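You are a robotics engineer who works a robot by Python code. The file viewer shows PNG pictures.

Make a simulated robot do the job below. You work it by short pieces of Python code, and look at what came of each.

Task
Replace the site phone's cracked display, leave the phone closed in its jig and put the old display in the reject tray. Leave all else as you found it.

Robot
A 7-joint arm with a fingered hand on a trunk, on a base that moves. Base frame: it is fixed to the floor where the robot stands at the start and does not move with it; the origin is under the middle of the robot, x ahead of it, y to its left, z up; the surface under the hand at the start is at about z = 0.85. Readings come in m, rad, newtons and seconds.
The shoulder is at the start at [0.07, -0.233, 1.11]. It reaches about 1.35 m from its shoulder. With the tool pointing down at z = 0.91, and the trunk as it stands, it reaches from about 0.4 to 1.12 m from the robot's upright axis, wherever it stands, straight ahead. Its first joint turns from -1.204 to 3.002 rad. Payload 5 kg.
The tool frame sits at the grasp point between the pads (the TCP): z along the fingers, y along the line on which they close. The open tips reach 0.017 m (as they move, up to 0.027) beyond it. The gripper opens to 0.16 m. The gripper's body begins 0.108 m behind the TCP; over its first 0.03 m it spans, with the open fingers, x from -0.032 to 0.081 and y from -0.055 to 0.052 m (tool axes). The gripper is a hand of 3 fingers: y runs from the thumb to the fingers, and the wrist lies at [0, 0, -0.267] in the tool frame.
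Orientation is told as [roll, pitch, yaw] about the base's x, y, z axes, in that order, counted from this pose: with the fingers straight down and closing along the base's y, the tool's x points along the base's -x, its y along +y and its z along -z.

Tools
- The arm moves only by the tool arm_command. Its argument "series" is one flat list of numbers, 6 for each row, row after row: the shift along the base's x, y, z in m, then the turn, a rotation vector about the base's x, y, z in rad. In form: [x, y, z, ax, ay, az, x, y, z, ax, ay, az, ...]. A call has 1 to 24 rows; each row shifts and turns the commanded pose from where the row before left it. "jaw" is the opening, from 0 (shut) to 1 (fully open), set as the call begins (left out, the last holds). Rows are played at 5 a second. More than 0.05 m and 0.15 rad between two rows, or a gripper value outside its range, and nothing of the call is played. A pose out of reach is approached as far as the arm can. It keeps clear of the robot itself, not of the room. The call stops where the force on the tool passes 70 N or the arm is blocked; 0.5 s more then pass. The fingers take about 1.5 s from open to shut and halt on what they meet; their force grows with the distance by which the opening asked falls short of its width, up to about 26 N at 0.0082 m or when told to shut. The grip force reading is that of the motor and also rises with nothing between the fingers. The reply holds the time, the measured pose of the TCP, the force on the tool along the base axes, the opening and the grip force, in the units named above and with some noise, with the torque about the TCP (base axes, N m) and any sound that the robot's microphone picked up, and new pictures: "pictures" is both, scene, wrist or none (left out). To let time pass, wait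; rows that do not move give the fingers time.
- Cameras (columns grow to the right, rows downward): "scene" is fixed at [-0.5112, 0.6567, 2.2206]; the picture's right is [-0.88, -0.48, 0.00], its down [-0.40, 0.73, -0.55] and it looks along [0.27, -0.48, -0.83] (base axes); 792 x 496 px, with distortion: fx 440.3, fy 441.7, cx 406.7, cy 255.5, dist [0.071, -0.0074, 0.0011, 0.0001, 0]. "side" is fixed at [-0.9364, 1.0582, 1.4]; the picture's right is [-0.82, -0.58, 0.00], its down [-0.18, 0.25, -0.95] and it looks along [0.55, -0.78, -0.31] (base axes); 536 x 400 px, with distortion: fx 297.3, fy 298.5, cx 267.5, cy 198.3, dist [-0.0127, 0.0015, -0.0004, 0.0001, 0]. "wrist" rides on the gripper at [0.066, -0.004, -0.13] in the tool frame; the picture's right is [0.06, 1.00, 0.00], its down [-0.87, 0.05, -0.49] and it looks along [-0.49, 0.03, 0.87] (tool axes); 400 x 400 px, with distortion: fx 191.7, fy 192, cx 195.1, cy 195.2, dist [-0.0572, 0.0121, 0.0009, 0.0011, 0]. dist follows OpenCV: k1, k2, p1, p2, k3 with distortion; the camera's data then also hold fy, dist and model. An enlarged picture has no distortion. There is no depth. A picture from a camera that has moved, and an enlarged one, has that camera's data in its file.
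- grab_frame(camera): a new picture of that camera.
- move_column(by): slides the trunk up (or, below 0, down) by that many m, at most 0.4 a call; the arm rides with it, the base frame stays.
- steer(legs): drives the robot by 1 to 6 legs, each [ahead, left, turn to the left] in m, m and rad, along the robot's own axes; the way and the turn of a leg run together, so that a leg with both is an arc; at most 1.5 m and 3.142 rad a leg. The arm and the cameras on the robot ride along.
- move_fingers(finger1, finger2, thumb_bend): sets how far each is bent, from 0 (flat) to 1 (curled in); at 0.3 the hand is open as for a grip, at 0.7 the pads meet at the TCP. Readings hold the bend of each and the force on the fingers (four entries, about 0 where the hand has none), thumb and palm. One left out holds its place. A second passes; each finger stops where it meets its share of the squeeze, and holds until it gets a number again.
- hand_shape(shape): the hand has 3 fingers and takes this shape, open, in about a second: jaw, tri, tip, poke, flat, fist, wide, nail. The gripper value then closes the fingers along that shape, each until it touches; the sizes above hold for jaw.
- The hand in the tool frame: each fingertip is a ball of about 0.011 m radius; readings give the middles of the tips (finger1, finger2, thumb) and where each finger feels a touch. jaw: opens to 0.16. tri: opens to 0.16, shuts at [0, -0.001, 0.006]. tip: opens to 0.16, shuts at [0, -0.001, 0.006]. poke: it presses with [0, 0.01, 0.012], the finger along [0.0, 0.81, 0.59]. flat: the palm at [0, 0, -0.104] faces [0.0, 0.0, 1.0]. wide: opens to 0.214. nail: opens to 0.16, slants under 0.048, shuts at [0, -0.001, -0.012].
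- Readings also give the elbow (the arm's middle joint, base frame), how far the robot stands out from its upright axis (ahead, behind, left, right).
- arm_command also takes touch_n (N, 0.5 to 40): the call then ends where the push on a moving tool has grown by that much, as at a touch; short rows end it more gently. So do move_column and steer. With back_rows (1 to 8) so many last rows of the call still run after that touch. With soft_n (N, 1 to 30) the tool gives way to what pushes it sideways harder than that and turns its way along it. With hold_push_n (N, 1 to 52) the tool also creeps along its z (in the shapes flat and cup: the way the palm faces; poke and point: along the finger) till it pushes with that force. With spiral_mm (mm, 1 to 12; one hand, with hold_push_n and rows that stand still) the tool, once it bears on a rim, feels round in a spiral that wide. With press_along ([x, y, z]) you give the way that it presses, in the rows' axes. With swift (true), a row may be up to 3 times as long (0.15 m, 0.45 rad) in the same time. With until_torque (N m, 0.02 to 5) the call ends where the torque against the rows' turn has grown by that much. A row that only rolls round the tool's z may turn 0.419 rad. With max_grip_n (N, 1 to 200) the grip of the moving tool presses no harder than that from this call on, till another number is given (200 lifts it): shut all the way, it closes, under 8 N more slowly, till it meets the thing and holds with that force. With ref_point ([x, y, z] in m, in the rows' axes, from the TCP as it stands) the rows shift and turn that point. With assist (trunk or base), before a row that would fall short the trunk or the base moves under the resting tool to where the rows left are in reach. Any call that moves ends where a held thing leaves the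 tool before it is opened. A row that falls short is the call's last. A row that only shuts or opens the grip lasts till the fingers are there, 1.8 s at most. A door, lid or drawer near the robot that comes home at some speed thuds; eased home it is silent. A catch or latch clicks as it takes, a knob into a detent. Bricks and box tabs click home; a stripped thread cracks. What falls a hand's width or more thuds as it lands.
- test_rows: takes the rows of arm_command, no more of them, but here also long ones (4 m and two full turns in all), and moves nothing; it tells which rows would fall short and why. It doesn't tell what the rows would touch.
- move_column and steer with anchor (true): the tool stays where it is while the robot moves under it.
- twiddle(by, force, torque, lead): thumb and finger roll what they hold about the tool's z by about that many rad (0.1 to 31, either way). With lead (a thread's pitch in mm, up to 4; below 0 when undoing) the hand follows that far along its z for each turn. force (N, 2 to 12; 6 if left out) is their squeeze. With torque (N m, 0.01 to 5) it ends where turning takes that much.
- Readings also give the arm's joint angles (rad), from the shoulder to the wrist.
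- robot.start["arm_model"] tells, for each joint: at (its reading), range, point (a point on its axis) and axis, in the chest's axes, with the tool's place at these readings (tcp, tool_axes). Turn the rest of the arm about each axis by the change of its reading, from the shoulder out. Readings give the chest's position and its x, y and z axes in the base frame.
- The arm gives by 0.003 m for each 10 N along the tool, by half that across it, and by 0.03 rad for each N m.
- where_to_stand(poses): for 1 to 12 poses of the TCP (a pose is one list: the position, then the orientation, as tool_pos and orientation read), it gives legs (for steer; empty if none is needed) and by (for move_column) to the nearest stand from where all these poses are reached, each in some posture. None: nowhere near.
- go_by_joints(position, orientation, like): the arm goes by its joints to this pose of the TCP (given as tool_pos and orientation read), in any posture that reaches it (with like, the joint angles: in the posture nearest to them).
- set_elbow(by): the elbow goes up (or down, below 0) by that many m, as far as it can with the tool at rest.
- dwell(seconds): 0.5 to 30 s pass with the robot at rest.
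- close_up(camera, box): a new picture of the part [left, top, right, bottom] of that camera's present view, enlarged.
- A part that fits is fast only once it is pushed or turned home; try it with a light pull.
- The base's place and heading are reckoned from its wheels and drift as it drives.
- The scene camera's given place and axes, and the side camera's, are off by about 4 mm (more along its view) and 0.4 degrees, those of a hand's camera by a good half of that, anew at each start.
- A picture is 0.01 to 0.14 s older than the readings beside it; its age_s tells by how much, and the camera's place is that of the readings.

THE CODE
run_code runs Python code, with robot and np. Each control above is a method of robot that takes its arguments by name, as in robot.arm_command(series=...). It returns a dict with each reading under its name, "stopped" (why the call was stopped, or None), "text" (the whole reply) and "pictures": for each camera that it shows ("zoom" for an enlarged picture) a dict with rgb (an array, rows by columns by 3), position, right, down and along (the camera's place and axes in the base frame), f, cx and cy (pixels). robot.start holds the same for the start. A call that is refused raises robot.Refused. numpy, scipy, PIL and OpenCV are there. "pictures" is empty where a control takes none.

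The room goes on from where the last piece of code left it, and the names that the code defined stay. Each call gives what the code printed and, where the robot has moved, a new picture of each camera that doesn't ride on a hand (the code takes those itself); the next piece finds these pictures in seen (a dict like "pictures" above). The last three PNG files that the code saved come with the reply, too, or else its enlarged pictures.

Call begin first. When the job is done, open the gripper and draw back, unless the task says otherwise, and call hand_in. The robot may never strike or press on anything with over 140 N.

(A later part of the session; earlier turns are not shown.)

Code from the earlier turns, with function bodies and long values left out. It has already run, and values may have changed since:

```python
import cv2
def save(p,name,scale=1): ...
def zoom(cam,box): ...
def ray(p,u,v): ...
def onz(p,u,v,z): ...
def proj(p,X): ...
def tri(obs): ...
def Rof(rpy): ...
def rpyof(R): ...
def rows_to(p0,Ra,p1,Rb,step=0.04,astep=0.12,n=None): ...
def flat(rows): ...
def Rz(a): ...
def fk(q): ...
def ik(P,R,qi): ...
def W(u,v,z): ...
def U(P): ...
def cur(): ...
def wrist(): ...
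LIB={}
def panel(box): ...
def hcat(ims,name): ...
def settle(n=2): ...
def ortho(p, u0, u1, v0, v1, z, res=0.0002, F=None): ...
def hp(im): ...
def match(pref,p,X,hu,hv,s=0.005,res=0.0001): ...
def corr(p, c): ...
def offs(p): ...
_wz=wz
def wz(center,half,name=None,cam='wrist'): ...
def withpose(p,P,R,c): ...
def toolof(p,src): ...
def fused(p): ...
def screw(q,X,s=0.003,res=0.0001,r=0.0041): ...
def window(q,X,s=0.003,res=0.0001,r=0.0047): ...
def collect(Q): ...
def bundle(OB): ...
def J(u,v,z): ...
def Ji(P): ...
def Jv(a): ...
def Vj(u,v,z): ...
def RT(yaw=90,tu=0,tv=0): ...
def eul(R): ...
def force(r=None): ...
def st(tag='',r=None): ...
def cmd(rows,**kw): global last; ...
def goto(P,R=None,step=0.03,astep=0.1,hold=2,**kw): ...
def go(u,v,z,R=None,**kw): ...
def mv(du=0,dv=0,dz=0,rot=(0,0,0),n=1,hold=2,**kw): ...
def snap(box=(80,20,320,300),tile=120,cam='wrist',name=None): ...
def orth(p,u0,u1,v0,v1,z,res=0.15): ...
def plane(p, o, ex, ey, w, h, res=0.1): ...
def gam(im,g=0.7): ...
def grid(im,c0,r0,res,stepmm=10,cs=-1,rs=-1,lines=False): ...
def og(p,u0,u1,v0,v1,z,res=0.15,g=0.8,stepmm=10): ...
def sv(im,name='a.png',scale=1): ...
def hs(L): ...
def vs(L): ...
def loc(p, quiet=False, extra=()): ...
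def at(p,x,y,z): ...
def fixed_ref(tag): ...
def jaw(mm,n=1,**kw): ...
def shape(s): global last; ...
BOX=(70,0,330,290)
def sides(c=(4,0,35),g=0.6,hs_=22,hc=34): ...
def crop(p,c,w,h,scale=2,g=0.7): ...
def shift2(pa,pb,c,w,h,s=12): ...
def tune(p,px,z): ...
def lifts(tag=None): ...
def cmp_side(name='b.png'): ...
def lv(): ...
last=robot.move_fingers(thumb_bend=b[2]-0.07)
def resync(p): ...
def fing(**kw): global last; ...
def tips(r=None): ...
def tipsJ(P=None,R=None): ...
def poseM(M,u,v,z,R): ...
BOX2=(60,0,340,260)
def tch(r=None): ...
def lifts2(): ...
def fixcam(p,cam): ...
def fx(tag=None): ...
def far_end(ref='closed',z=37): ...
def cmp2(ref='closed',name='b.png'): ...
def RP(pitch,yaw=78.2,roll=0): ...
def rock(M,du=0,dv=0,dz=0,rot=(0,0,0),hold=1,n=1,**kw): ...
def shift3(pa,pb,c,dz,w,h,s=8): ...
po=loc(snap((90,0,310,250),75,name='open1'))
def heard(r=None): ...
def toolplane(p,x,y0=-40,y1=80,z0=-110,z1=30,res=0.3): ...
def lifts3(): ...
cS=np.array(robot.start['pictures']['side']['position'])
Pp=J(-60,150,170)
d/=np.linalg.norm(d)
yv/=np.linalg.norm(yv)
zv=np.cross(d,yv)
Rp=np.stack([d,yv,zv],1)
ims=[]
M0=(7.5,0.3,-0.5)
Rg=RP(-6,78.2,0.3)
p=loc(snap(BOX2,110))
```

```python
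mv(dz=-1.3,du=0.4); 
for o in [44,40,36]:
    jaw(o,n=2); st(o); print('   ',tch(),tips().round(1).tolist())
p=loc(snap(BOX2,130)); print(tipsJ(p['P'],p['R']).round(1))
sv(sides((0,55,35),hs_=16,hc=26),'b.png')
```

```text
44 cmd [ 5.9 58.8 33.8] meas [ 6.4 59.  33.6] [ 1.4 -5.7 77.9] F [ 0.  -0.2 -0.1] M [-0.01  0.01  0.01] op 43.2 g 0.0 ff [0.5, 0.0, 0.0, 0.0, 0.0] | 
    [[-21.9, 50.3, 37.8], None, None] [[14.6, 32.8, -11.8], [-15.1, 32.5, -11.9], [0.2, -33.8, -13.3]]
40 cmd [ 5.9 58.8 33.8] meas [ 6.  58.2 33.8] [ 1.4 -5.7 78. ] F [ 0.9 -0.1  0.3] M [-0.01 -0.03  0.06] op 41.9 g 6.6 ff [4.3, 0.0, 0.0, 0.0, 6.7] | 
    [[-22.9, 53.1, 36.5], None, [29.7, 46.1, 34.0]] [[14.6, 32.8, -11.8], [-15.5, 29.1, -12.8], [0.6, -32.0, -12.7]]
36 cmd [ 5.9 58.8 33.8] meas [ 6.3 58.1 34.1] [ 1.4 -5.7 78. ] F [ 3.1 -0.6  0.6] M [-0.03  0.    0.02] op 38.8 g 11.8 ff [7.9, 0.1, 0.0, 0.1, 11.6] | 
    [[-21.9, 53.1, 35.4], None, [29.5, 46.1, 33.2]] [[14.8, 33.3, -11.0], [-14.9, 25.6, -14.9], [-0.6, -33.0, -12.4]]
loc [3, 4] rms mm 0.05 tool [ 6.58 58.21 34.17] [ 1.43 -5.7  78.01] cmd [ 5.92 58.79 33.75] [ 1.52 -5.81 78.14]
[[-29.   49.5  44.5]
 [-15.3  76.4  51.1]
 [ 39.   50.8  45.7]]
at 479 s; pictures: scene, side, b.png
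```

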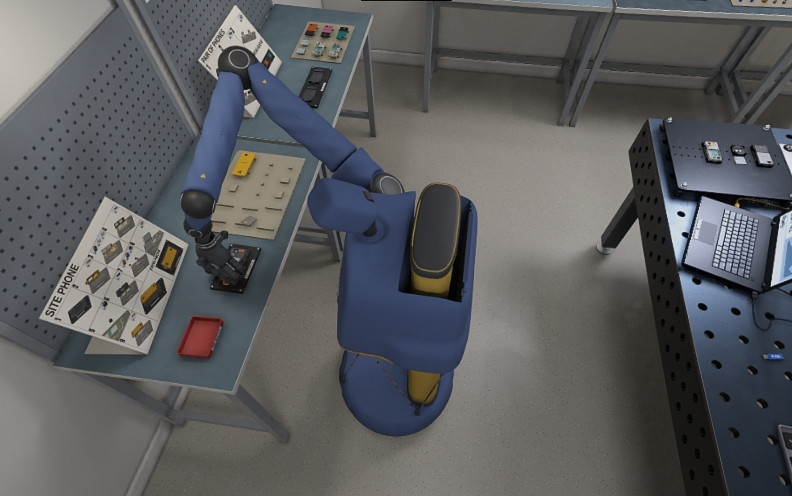

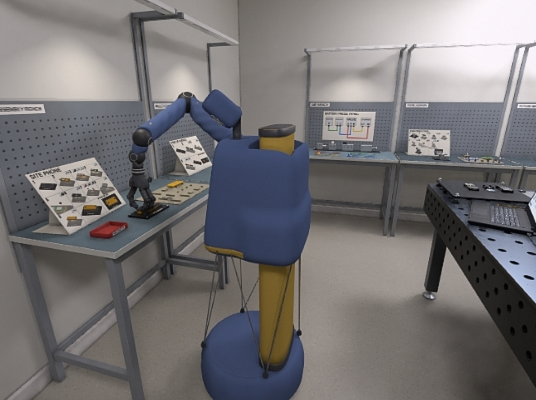

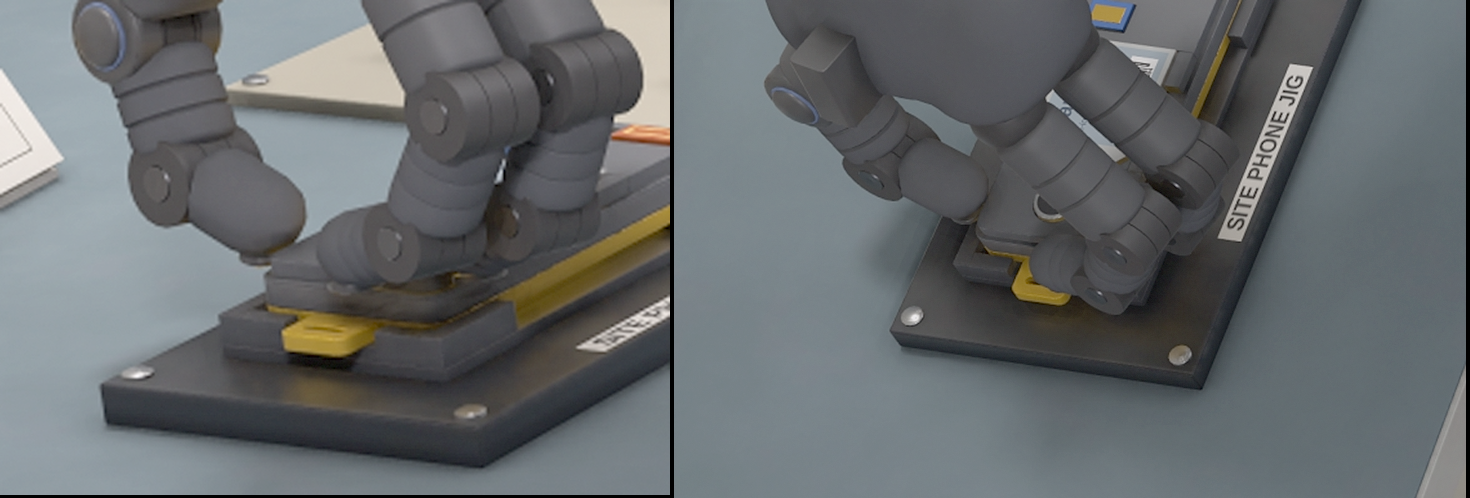

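```python
jaw(28,n=2); st(28); print('   ',tch())
jaw(0,n=8,max_grip_n=200); st(0); print('   ',tch(),tips().round(1).tolist(),last['bend'])
fing(finger2=0.77); settle(2); st('f2'); print('   ',tch(),tipsJ().round(1).tolist(),last['bend'])
print(lifts3())
sv(sides((0,55,35),hs_=16,hc=26),'b.png')
```

```text
28 cmd [ 5.9 58.8 33.8] meas [ 7.3 57.2 34.9] [ 1.3 -5.7 78. ] F [ 4.8 -1.1  1.3] M [-0.04 -0.07  0.06] op 37.1 g 24.4 ff [12.8, 0.1, 0.1, 0.0, 19.1] | 
    [[-22.3, 52.5, 35.1], None, [29.4, 45.3, 33.9]]
0 cmd [ 5.9 58.8 33.8] meas [ 7.6 57.2 35. ] [ 1.3 -5.7 78. ] F [ 6.6 -1.3  2.4] M [-0.03  0.02  0.07] op 35.1 g 25.7 ff [14.3, 0.1, 0.0, 0.0, 20.7] | 
    [[-22.1, 53.0, 35.0], None, [30.2, 45.1, 34.6]] [[14.7, 34.0, -10.4], [-14.1, 18.4, -16.0], [-0.4, -30.8, -11.7]] [0.62, 0.72, 0.51]
f2 cmd [ 5.9 58.8 33.8] meas [ 7.7 57.2 35.1] [ 1.3 -5.5 78. ] F [ 7.2 -1.1  2.3] M [-0.09 -0.07  0.12] op 51.7 g 19.4 ff [15.9, 0.0, 0.0, 0.1, 23.1] | 
    [[-22.6, 53.1, 36.2], None, [29.7, 45.9, 33.3]] [[-28.6, 48.9, 44.8], [8.3, 71.0, 48.6], [37.9, 50.2, 46.1]] [0.62, 0.77, 0.5]
[-5.2  -5.4  -0.74]
at 483 s; pictures: scene, side, b.png
```

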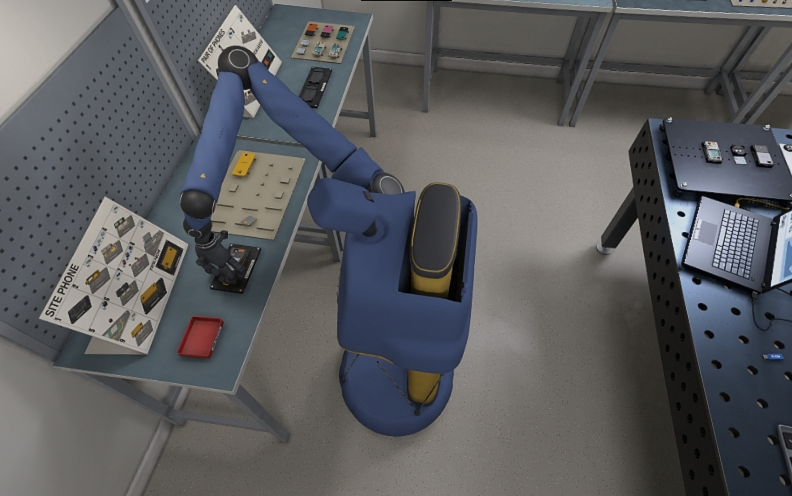

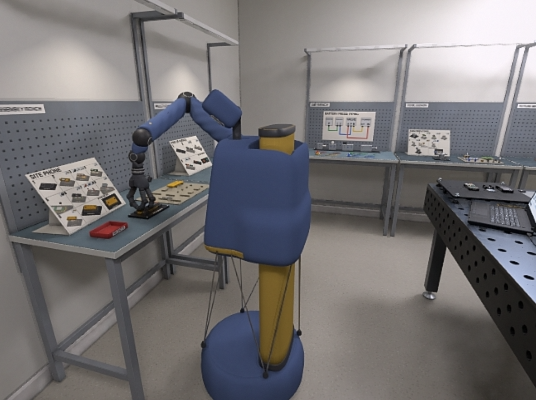

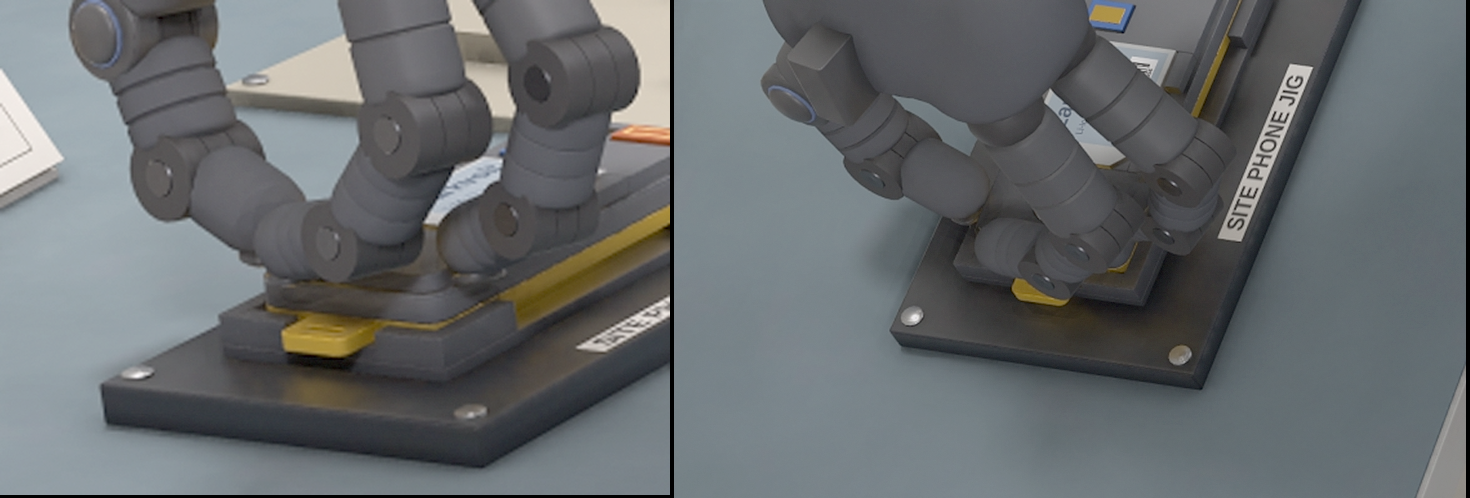

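```python
mv(du=2.8,dz=0.6); st()
for b in [0.73,0.70,0.67]:
    fing(finger2=b); st(b); print('   ',tch(),tips()[1].round(1),tipsJ()[1].round(1))
    if last['finger forces'][1]>0.8: break
sv(sides((0,55,35),hs_=16,hc=26),'b.png')
```

```text
cmd [ 8.7 58.8 34.4] meas [ 9.  58.8 35.7] [ 1.4 -5.7 78. ] F [ 2.2 -0.9  2.2] M [-0.    0.05  0.08] op 52.1 g 18.2 ff [17.9, 0.0, 0.0, 0.1, 19.2] | 
0.73 cmd [ 8.7 58.8 34.4] meas [ 9.2 58.8 35.7] [ 1.6 -5.6 77.8] F [ 1.7 -0.7  2.8] M [0.01 0.04 0.1 ] op 51.9 g 18.7 ff [18.1, 0.0, 0.1, 0.0, 19.7] | 
    [[-21.9, 55.3, 36.9], None, [29.7, 47.1, 36.3]] [-15.4  -2.6  -4.6] [15.  72.8 41.7]
0.7 cmd [ 8.7 58.8 34.4] meas [ 9.5 58.1 34.5] [ 1.6 -5.7 77.9] F [ 2.5 -0.6  3. ] M [0.09 0.12 0.08] op 51.9 g 21.8 ff [18.2, 8.6, 0.0, 0.1, 17.3] | 
    [[-22.0, 54.5, 35.0], [13.0, 67.6, 24.4], [29.5, 47.1, 33.8]] [-15.    2.5  -0.1] [10.2 73.2 36.2]
at 485 s; pictures: scene, side, b.png
```

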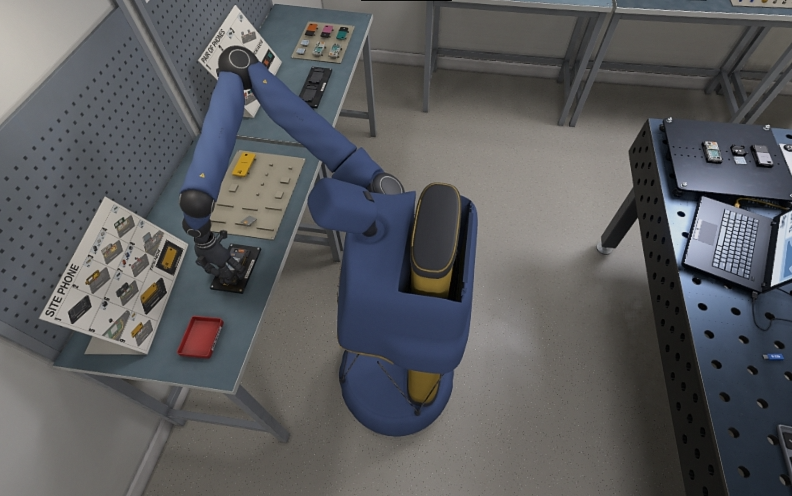

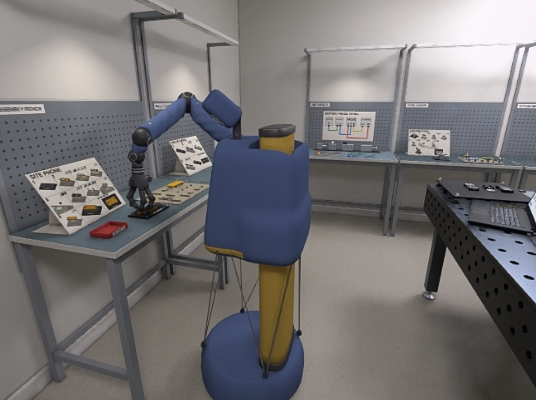

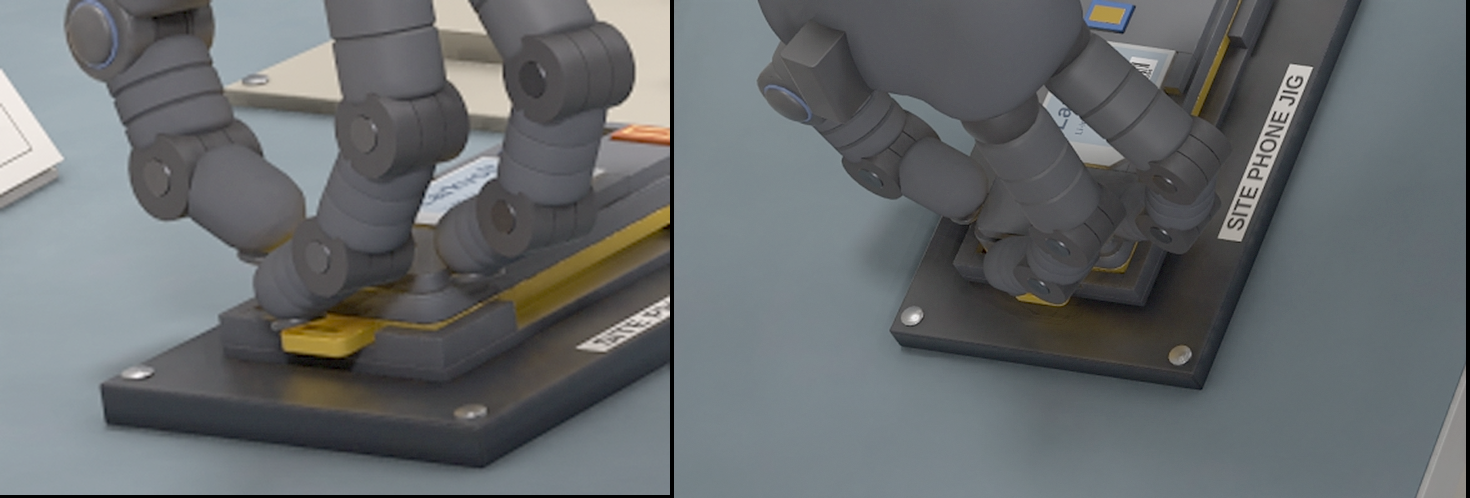

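```python
def far3():
    fx(); return shift2(LIB['SD_open'],LIB['SD'],(-12,-55,37),24,10,s=10)
print(far3())
done=False
for i in range(3):
    mv(dv=-1.0,dz=0.3); st('pre'); 
    if heard(): done=True; break
    if force()[1]>5: break
print(far3(),tch())
if not done:
  for b in [0.685,0.67,0.655,0.64]:
    fing(finger2=b); st(b); f3=far3(); print('   ',tch(),tips()[1].round(1),f3)
    if heard() or f3[1]>1.5 or last['finger forces'][1]>15: break
sv(sides((0,15,35),hs_=22,hc=34),'b.png')
```

```text
[ 0.24 -0.    0.99]
pre cmd [ 8.7 57.8 34.7] meas [ 9.4 58.  34.8] [ 1.4 -6.  77.8] F [4.4 0.2 3. ] M [0.13 0.01 0.07] op 51.8 g 21.8 ff [16.5, 8.2, 0.1, 0.0, 17.5] | 
pre cmd [ 8.7 56.8 35. ] meas [ 8.6 57.  36.1] [ 1.4 -5.8 78.1] F [4.4 1.8 0.7] M [0.1  0.01 0.12] op 51.8 g 20.1 ff [15.6, 7.5, 0.0, 0.1, 17.5] | 
pre cmd [ 8.7 55.8 35.3] meas [ 8.8 56.7 36.6] [ 1.5 -5.8 78. ] F [5.  3.3 2.2] M [0.13 0.03 0.04] op 51.7 g 21.0 ff [15.8, 8.4, 0.0, 0.0, 17.5] | 
[ 0.49 -0.    0.99] [[-24.0, 53.3, 36.8], [8.5, 67.6, 25.0], [29.1, 45.1, 36.7]]
0.685 cmd [ 8.7 55.8 35.3] meas [10.3 56.2 39. ] [ 1.5 -5.9 78. ] F [4.5 3.4 4.2] M [0.09 0.05 0.18] op 52.2 g 24.0 ff [19.5, 8.3, 0.1, 0.0, 19.9] | heard: pop
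    [[-23.5, 53.1, 37.6], [-0.2, 69.7, 25.0], [30.3, 44.6, 39.6]] [-14.9  15.6   3.3] [2.93 0.51 0.97]
at 488 s; pictures: scene, side, b.png
```

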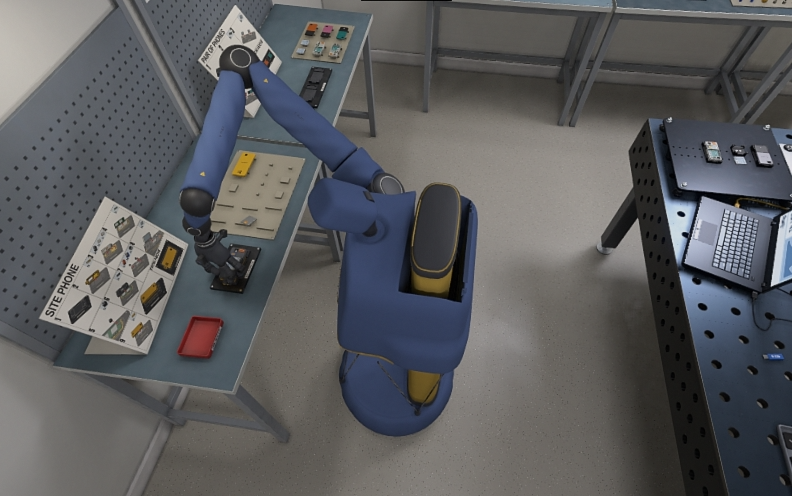

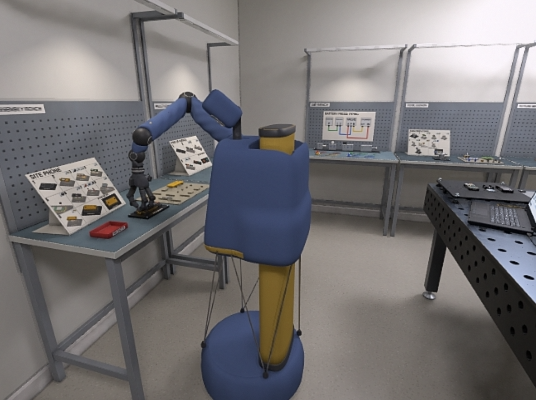

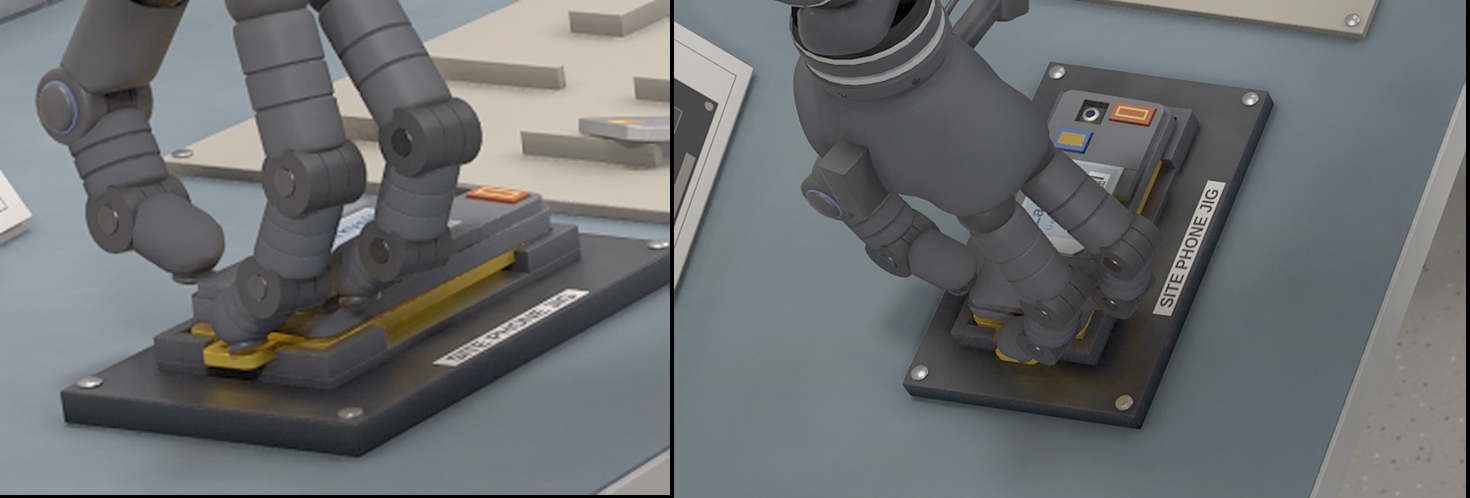

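```python
p=loc(snap((60,0,340,260),110,name='frame_pop'))
sv(vs([og(po,-35,45,-60,85,38,0.15),og(p,-35,45,-60,85,39.5,0.15)]),'a.png'); cmp2('open')
```

```text
loc [3, 4] rms mm 0.05 tool [ 9.75 56.08 38.11] [ 1.51 -5.9  78.03] cmd [ 8.72 55.79 35.25] [ 1.52 -5.81 78.14]
at 488 s; pictures: a.png, b.png
```

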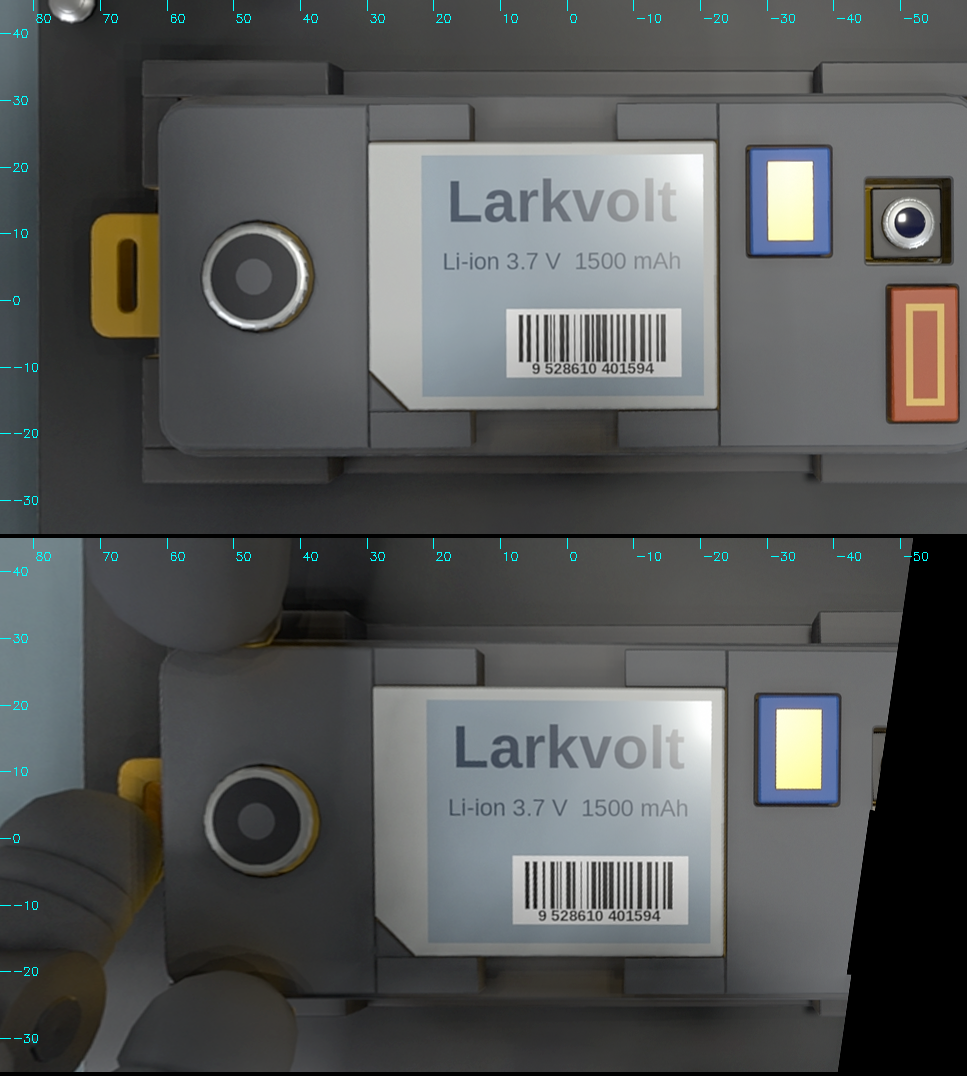

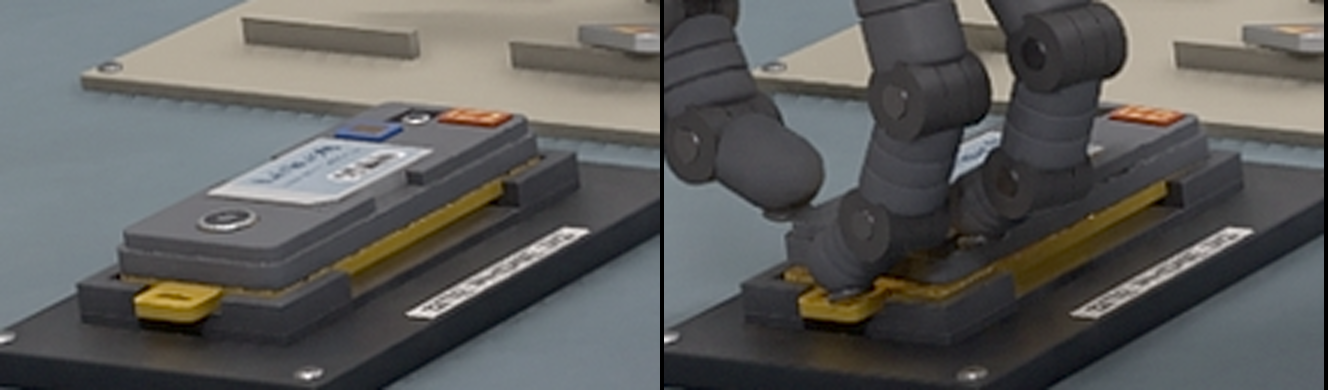

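```python
mv(dv=2.0,du=1.5,dz=1.8); st(); fing(finger2=0.72); st(); print(tch())
mv(dz=-1.0); st()
jaw(50,n=4); st('open'); mv(dz=25,n=3); 
shape('jaw'); jaw(100); go(4,20,75,RT(90),hold=3); p=loc(snap((90,10,310,260),90,name='frame_loose'))
sv(og(p,-35,45,-80,85,38,0.15),'a.png'); fx(); cmp2('open')
```

```text
cmd [10.2 57.8 37.1] meas [ 8.3 58.5 38.7] [ 1.5 -5.7 78.2] F [ 0.8 -0.5  5.6] M [0.05 0.02 0.19] op 52.0 g 20.5 ff [17.3, 5.6, 0.0, 0.1, 18.3] | 
 cmd [10.2 57.8 37.1] meas [ 8.4 58.6 38.6] [ 1.4 -5.6 78.1] F [-0.1  0.1  4.5] M [ 0.04 -0.01  0.14] op 51.4 g 20.9 ff [17.3, 5.9, 0.0, 0.1, 18.5] | 
[[-25.1, 56.1, 37.8], [10.0, 67.5, 25.7], [26.8, 48.1, 38.8]]
 cmd [10.2 57.8 36.1] meas [10.  58.8 38.2] [ 1.4 -5.6 78. ] F [ 1.4 -0.4  6. ] M [ 0.06 -0.    0.06] op 51.6 g 20.4 ff [17.7, 5.1, 0.0, 0.0, 17.6] | 
open cmd [10.2 57.8 36.1] meas [11.4 57.6 39.6] [ 1.3 -5.8 77.7] F [ 2.5 -0.4  5.2] M [ 0.05  0.   -0.08] op 56.4 g 0.1 ff [0.2, 8.7, 0.0, 0.0, 0.1] | 
loc [3, 4, 5, 6, 7, 8] rms mm 0.04 tool [ 4.27 20.28 74.78] [-0.11  0.02 89.68] cmd [ 4. 20. 75.] [ 0.  0. 90.]
at 499 s; pictures: scene, side, a.png, b.png
```

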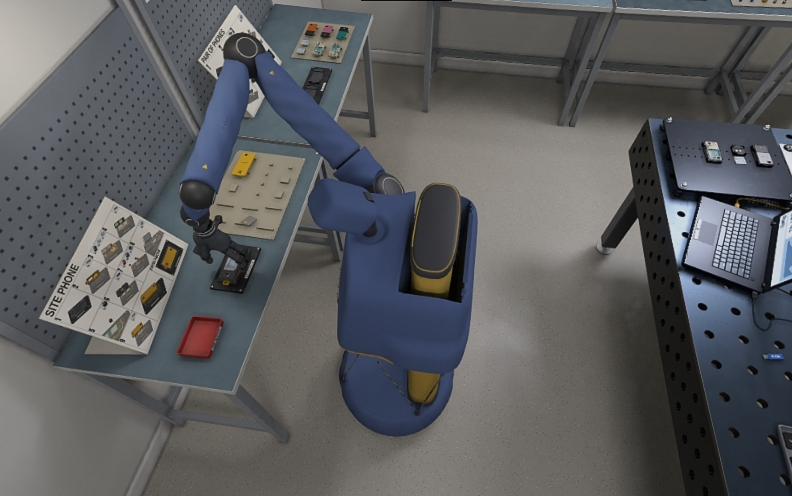

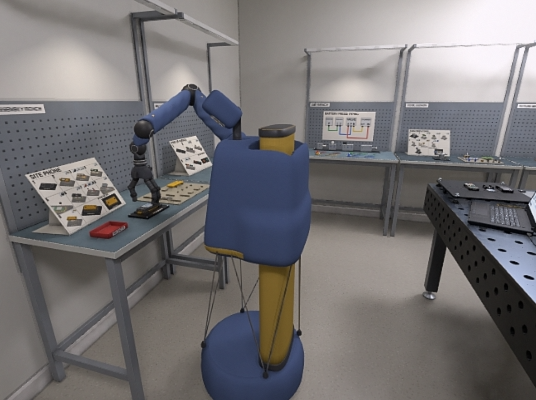

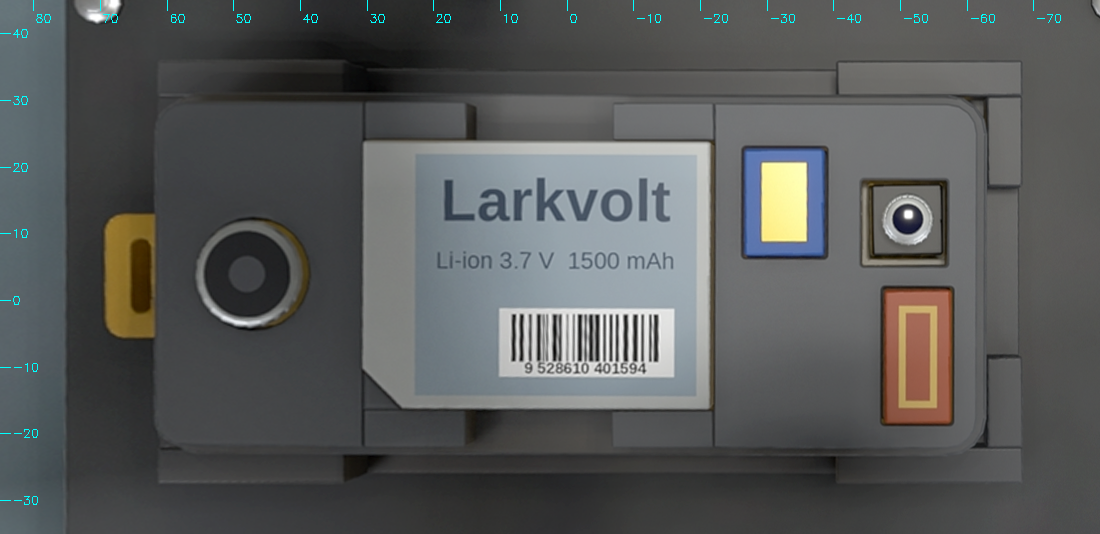

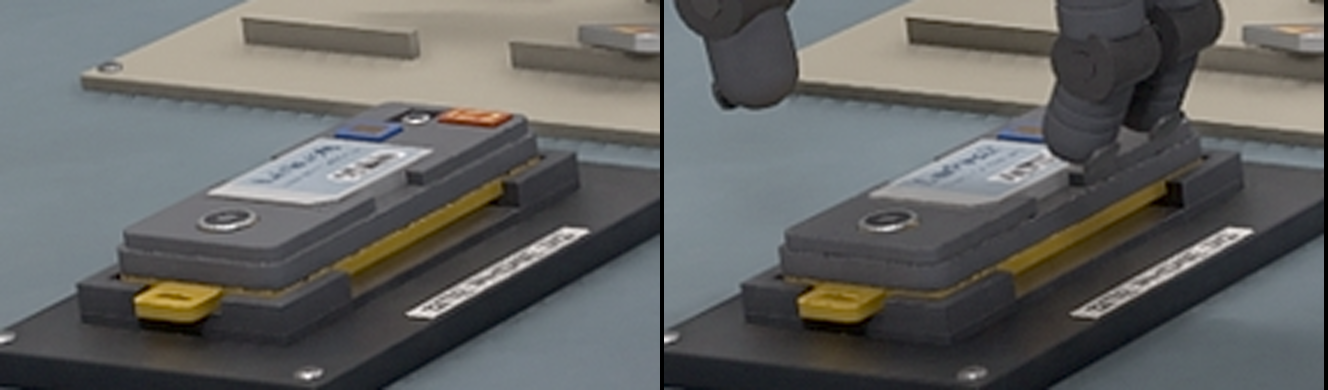

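```python
jaw(72); Rg=RT(90,0,0.8)
go(4,1,44,Rg,step=0.01,hold=3); p=loc(snap(BOX,130)); resync(p)
go(3.9,1,35.8,Rg,step=0.004,hold=3); p=loc(snap(BOX,130)); print(tipsJ(p['P'],p['R']).round(1))
jaw(62); jaw(0,n=10,max_grip_n=9); settle(2); st('grip'); print(tch())
p=loc(snap(BOX,110,name='frame_grip'))
mv(dz=4,n=4,hold=1); r=robot.dwell(seconds=1.5); print(force(r)); st(); print(lifts3()); cmp2('open')
```

```text
loc [4, 5, 6, 7, 8] rms mm 0.04 tool [ 3.71  1.04 44.4 ] [ 0.95  0.06 89.67] cmd [ 4.  1. 44.] [ 0.8  0.  90. ]
loc [5, 6, 7, 8] rms mm 0.06 tool [ 4.7   0.63 35.26] [ 0.62 -0.02 90.15] cmd [ 3.9  1.  35.8] [ 0.8  0.  90. ]
[[-41.3 -15.3  28.7]
 [-41.2  15.1  29.5]
 [ 52.8   0.4  29.4]]
grip cmd [ 3.9  1.  35.8] meas [ 4.1  0.6 36.6] [ 0.6  0.  90.2] F [ 0.3  0.  -0.3] M [0. 0. 0.] op 51.7 g 8.1 ff [3.7, 3.8, 0.0, 0.0, 7.5] | 
[[-24.3, -14.3, 31.1], [-24.2, 15.5, 30.7], [31.3, -0.2, 31.3]]
loc [5, 6, 7, 8] rms mm 0.05 tool [ 4.65  0.6  35.16] [ 0.61 -0.01 90.14] cmd [ 3.9  1.  35.8] [ 0.8  0.  90. ]
[ 0.0823  0.2361 -0.73  ]
 cmd [ 3.9  1.  39.8] meas [ 3.4  0.3 39.6] [ 0.6  0.  90.2] F [ 0.6 -0.3 -0.9] M [ 0.02  0.   -0.01] op 51.7 g 8.9 ff [3.7, 3.8, 0.0, 0.0, 7.6] | 
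[ 3.71  3.86 -0.25]
at 510 s; pictures: scene, side, b.png
```

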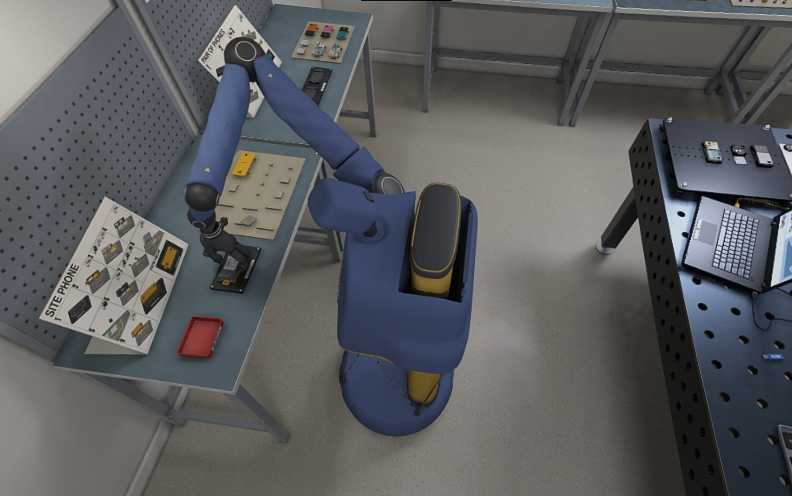

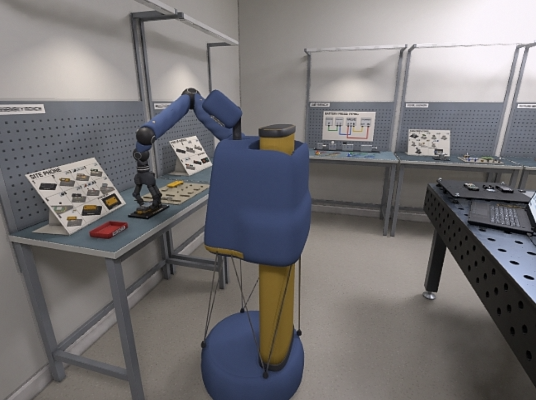

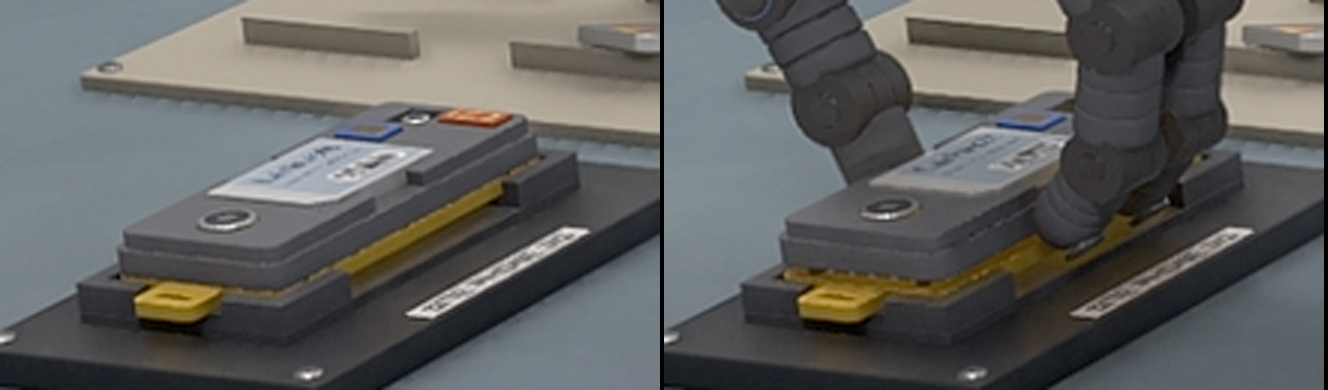

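```python
mv(dz=12,n=8,hold=2); st(); fx(); im1=crop(LIB['SD'],(0,5,36),220,130,3)
if force()[2]>-1.3:
    mv(dz=35,n=4); go(146,-222.5,85,step=0.02); go(146,-222.5,33,step=0.012); st()
    mv(dz=-14,n=14,hold=0,touch_n=2); settle(2); st('touch'); print(tch())
fx(); sv(hs([im1,crop(LIB['SD'],(0,5,36),220,130,3)]),'a.png'); sv(sides((146,-222,20)),'b.png')
```

```text
cmd [ 3.9  1.  51.8] meas [ 4.4  0.9 52.6] [ 0.6  0.  90.2] F [ 0.   0.2 -0.5] M [-0.01  0.03  0.03] op 51.7 g 9.2 ff [3.7, 3.9, 0.1, 0.0, 7.7] | 
 cmd [ 146.  -222.5   33. ] meas [ 146.3 -223.4   32.7] [ 0.6  0.  90.2] F [ 0.3 -0.2 -0.8] M [ 0.01  0.01 -0.02] op 51.6 g 9.5 ff [3.8, 3.9, 0.0, 0.0, 7.8] | 
touch cmd [ 144.6 -222.1   27.3] meas [ 144.6 -222.1   27.4] [ 0.5  0.  90.2] F [ 0.3 -0.1 -0.3] M [-0.03  0.   -0.01] op 51.5 g 9.0 ff [3.9, 4.0, 0.1, 0.0, 8.0] | 
[[116.2, -236.7, 21.7], [117.0, -207.5, 21.2], [172.0, -221.5, 22.4]]
at 521 s; pictures: scene, side, a.png, b.png
```

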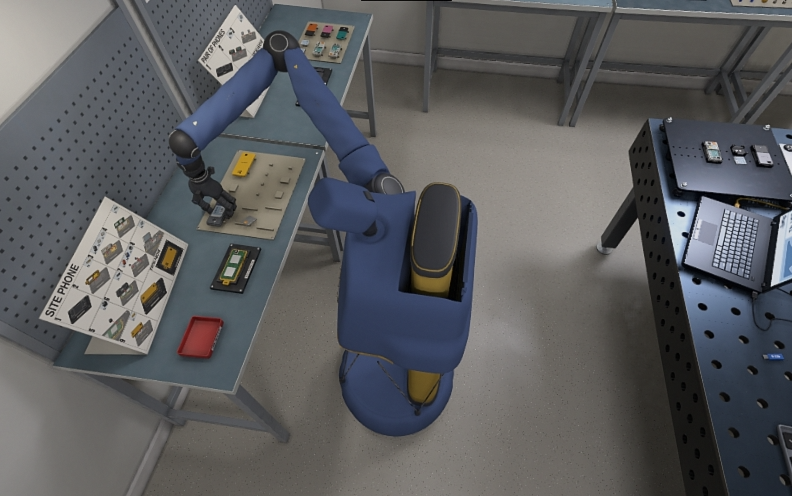

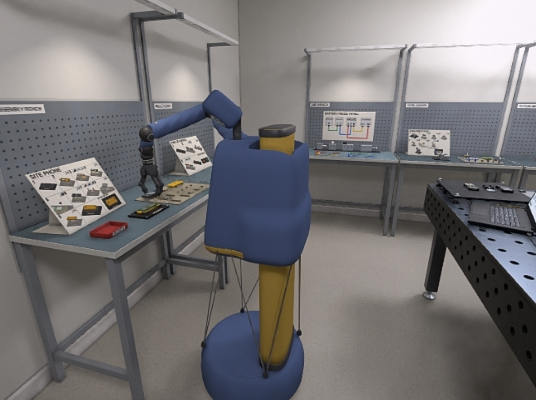

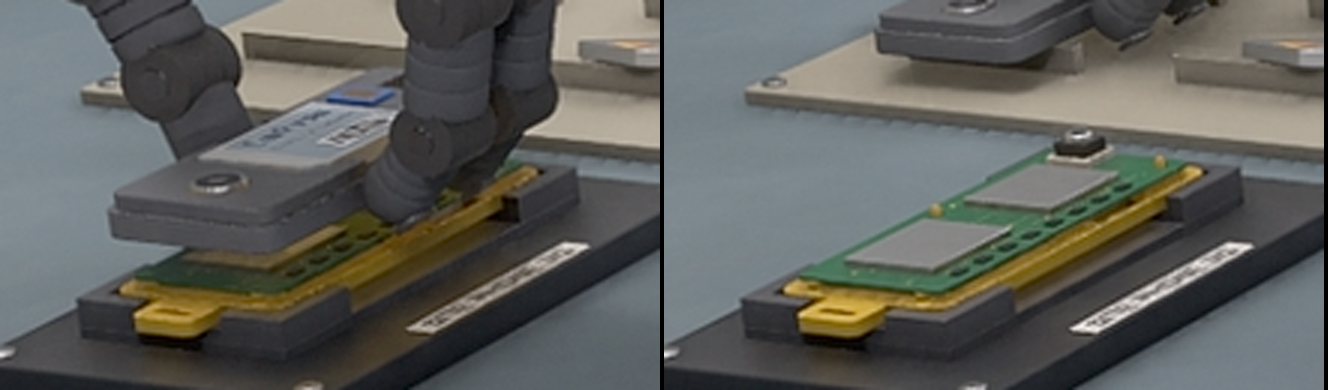

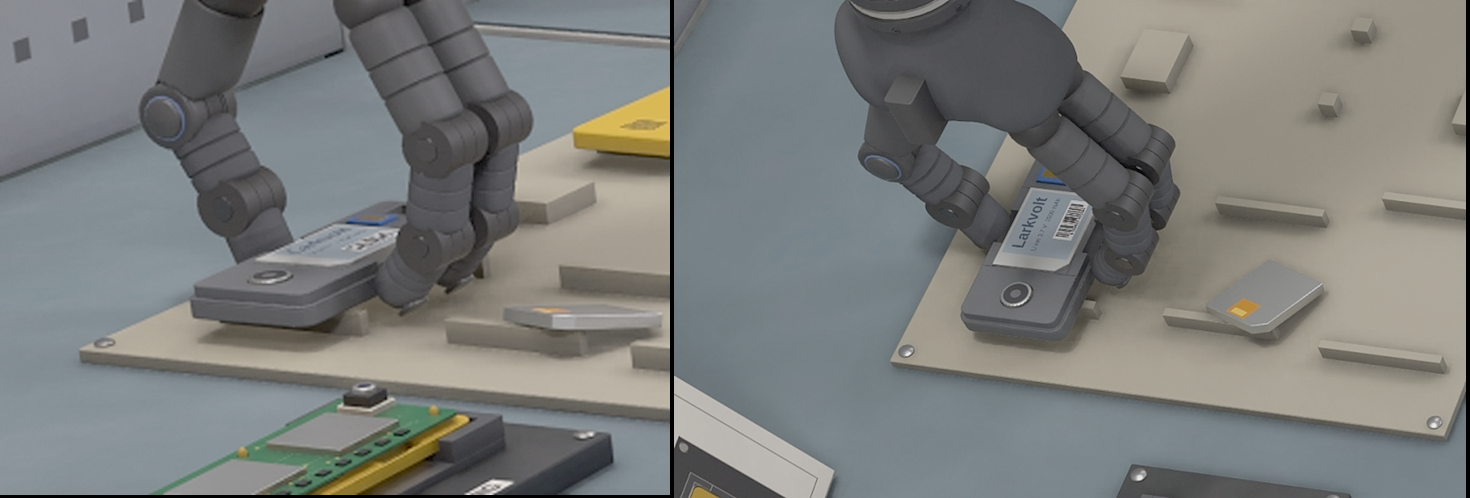

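```python
mv(dz=-0.8); st(); LIB['frame_put']=snap(BOX,130); jaw(72,n=4); st(); mv(dz=45,n=3); jaw(110)
go(146,-200,75,RT(90),hold=3); pfr=snap((90,10,310,260),100,name='frame_rest'); fx('board')
go(4,50,75,RT(90),hold=3); pb1=loc(snap((90,0,310,250),75,name='board1'))
go(4,0,70,RT(90),hold=3); pb2=loc(snap((90,20,310,270),75,name='board2'))
go(4,0,100,RT(45)); jaw(160); go(10,0,80,RT(0,0,-35),hold=3); pb3=loc(snap((50,0,350,180),85,name='board_side'))
sv(og(pb2,-35,45,-80,85,28.5,0.125),'a.png')
im=plane(pb3,(-21,80,45),(0,-1,0),(0,0,-1),160,30,0.125); sv(vs([grid(gam(im,0.6),80,45,0.125,5),cv2.resize(gam(pb3['rgb'][::-1,::-1],0.6),None,fx=0.9,fy=0.9)[60:520]]),'b.png')
```

```text
cmd [ 144.6 -222.1   26.5] meas [ 144.5 -222.1   27.1] [ 0.5 -0.1 90.2] F [0.3 0.3 0.4] M [ 0.03 -0.05  0.03] op 51.5 g 8.9 ff [3.9, 4.0, 0.0, 0.0, 8.1] | 
 cmd [ 144.6 -222.1   26.5] meas [ 145.2 -223.2   25.8] [ 0.6  0.  90.2] F [-0.   0.1  0.2] M [-0.05 -0.05  0.02] op 71.0 g 0.0 ff [0.0, 0.0, 0.1, 0.1, 0.0] | 
loc [3, 4, 5, 7] rms mm 0.04 tool [ 5.9  49.84 74.7 ] [ 0.    0.14 90.09] cmd [ 4. 50. 75.] [ 0.  0. 90.]
loc [3, 4, 5, 6, 7, 8] rms mm 0.04 tool [ 6.03 -1.74 69.24] [ 0.01  0.17 90.11] cmd [ 4.  0. 70.] [ 0.  0. 90.]
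loc [3, 4, 5, 6, 7] rms mm 0.13 tool [11.63 -0.18 79.38] [  0.09 -34.91  -0.05] cmd [10.  0. 80.] [  0. -35.  -0.]
at 541 s; pictures: scene, side, a.png, b.png
```

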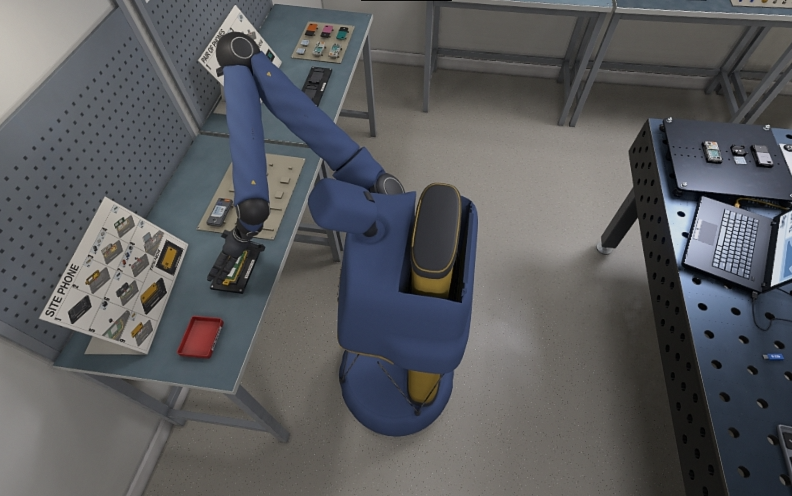

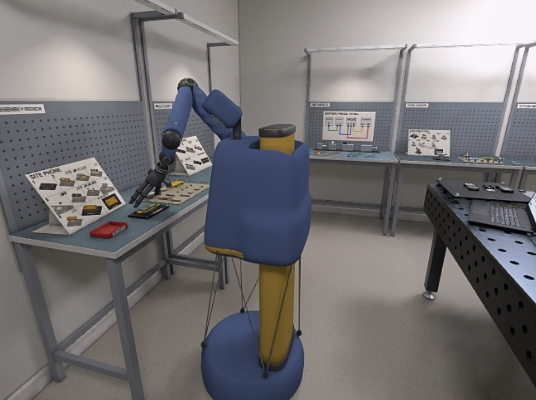

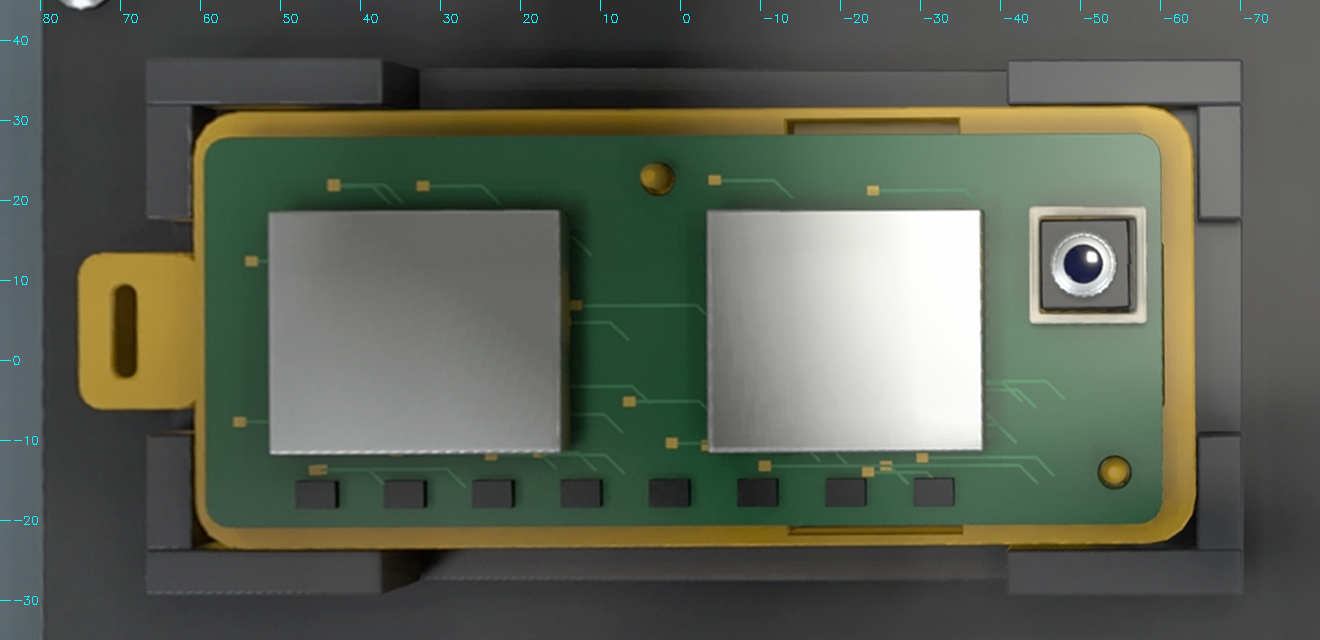

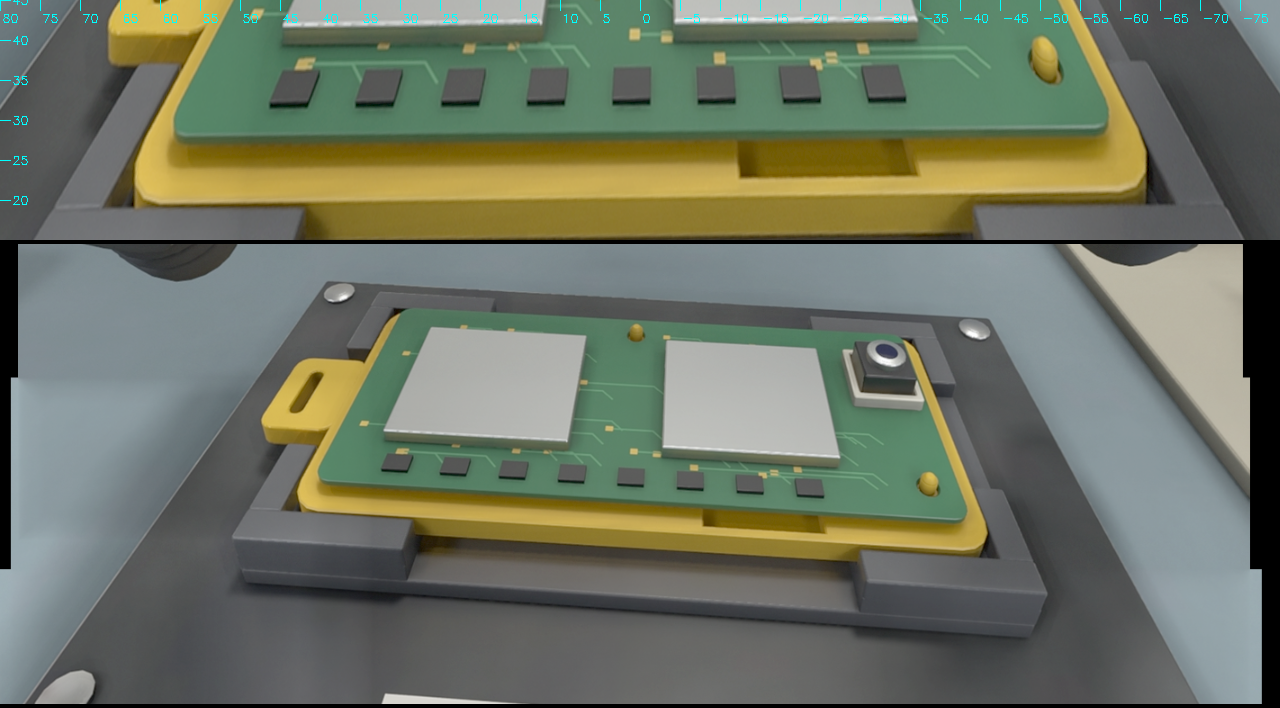

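```python
go(4,0,100,RT(45)); shape('nail'); jaw(45.5,n=3); go(4,11,60,RT(90))
go(4,11,38,RT(90),step=0.008,hold=3); p=loc(snap(BOX,130)); resync(p)
go(3.7,11,30.5,RT(90),step=0.004,hold=3); p=loc(snap(BOX,110)); print(tipsJ(p['P'],p['R']).round(1),last['opening'])
sv(og(p,-45,55,-30,60,36.5+5.5,0.15),'a.png'); sv(sides((0,15,30),hs_=16,hc=26),'b.png')
```

```text
loc [4, 5, 6, 7, 8] rms mm 0.05 tool [ 4.85 10.39 37.91] [ 0.3   0.21 89.88] cmd [ 4. 11. 38.] [ 0.  0. 90.]
loc [4, 5, 6, 7, 8] rms mm 0.06 tool [ 4.88 10.8  29.84] [-0.04  0.08 89.88] cmd [ 3.7 11.  30.5] [ 0.  0. 90.]
[[-28.6  -4.2  41.2]
 [-28.   26.2  41.6]
 [ 40.3  11.5  42.4]] 0.0437
at 552 s; pictures: scene, side, a.png, b.png
```

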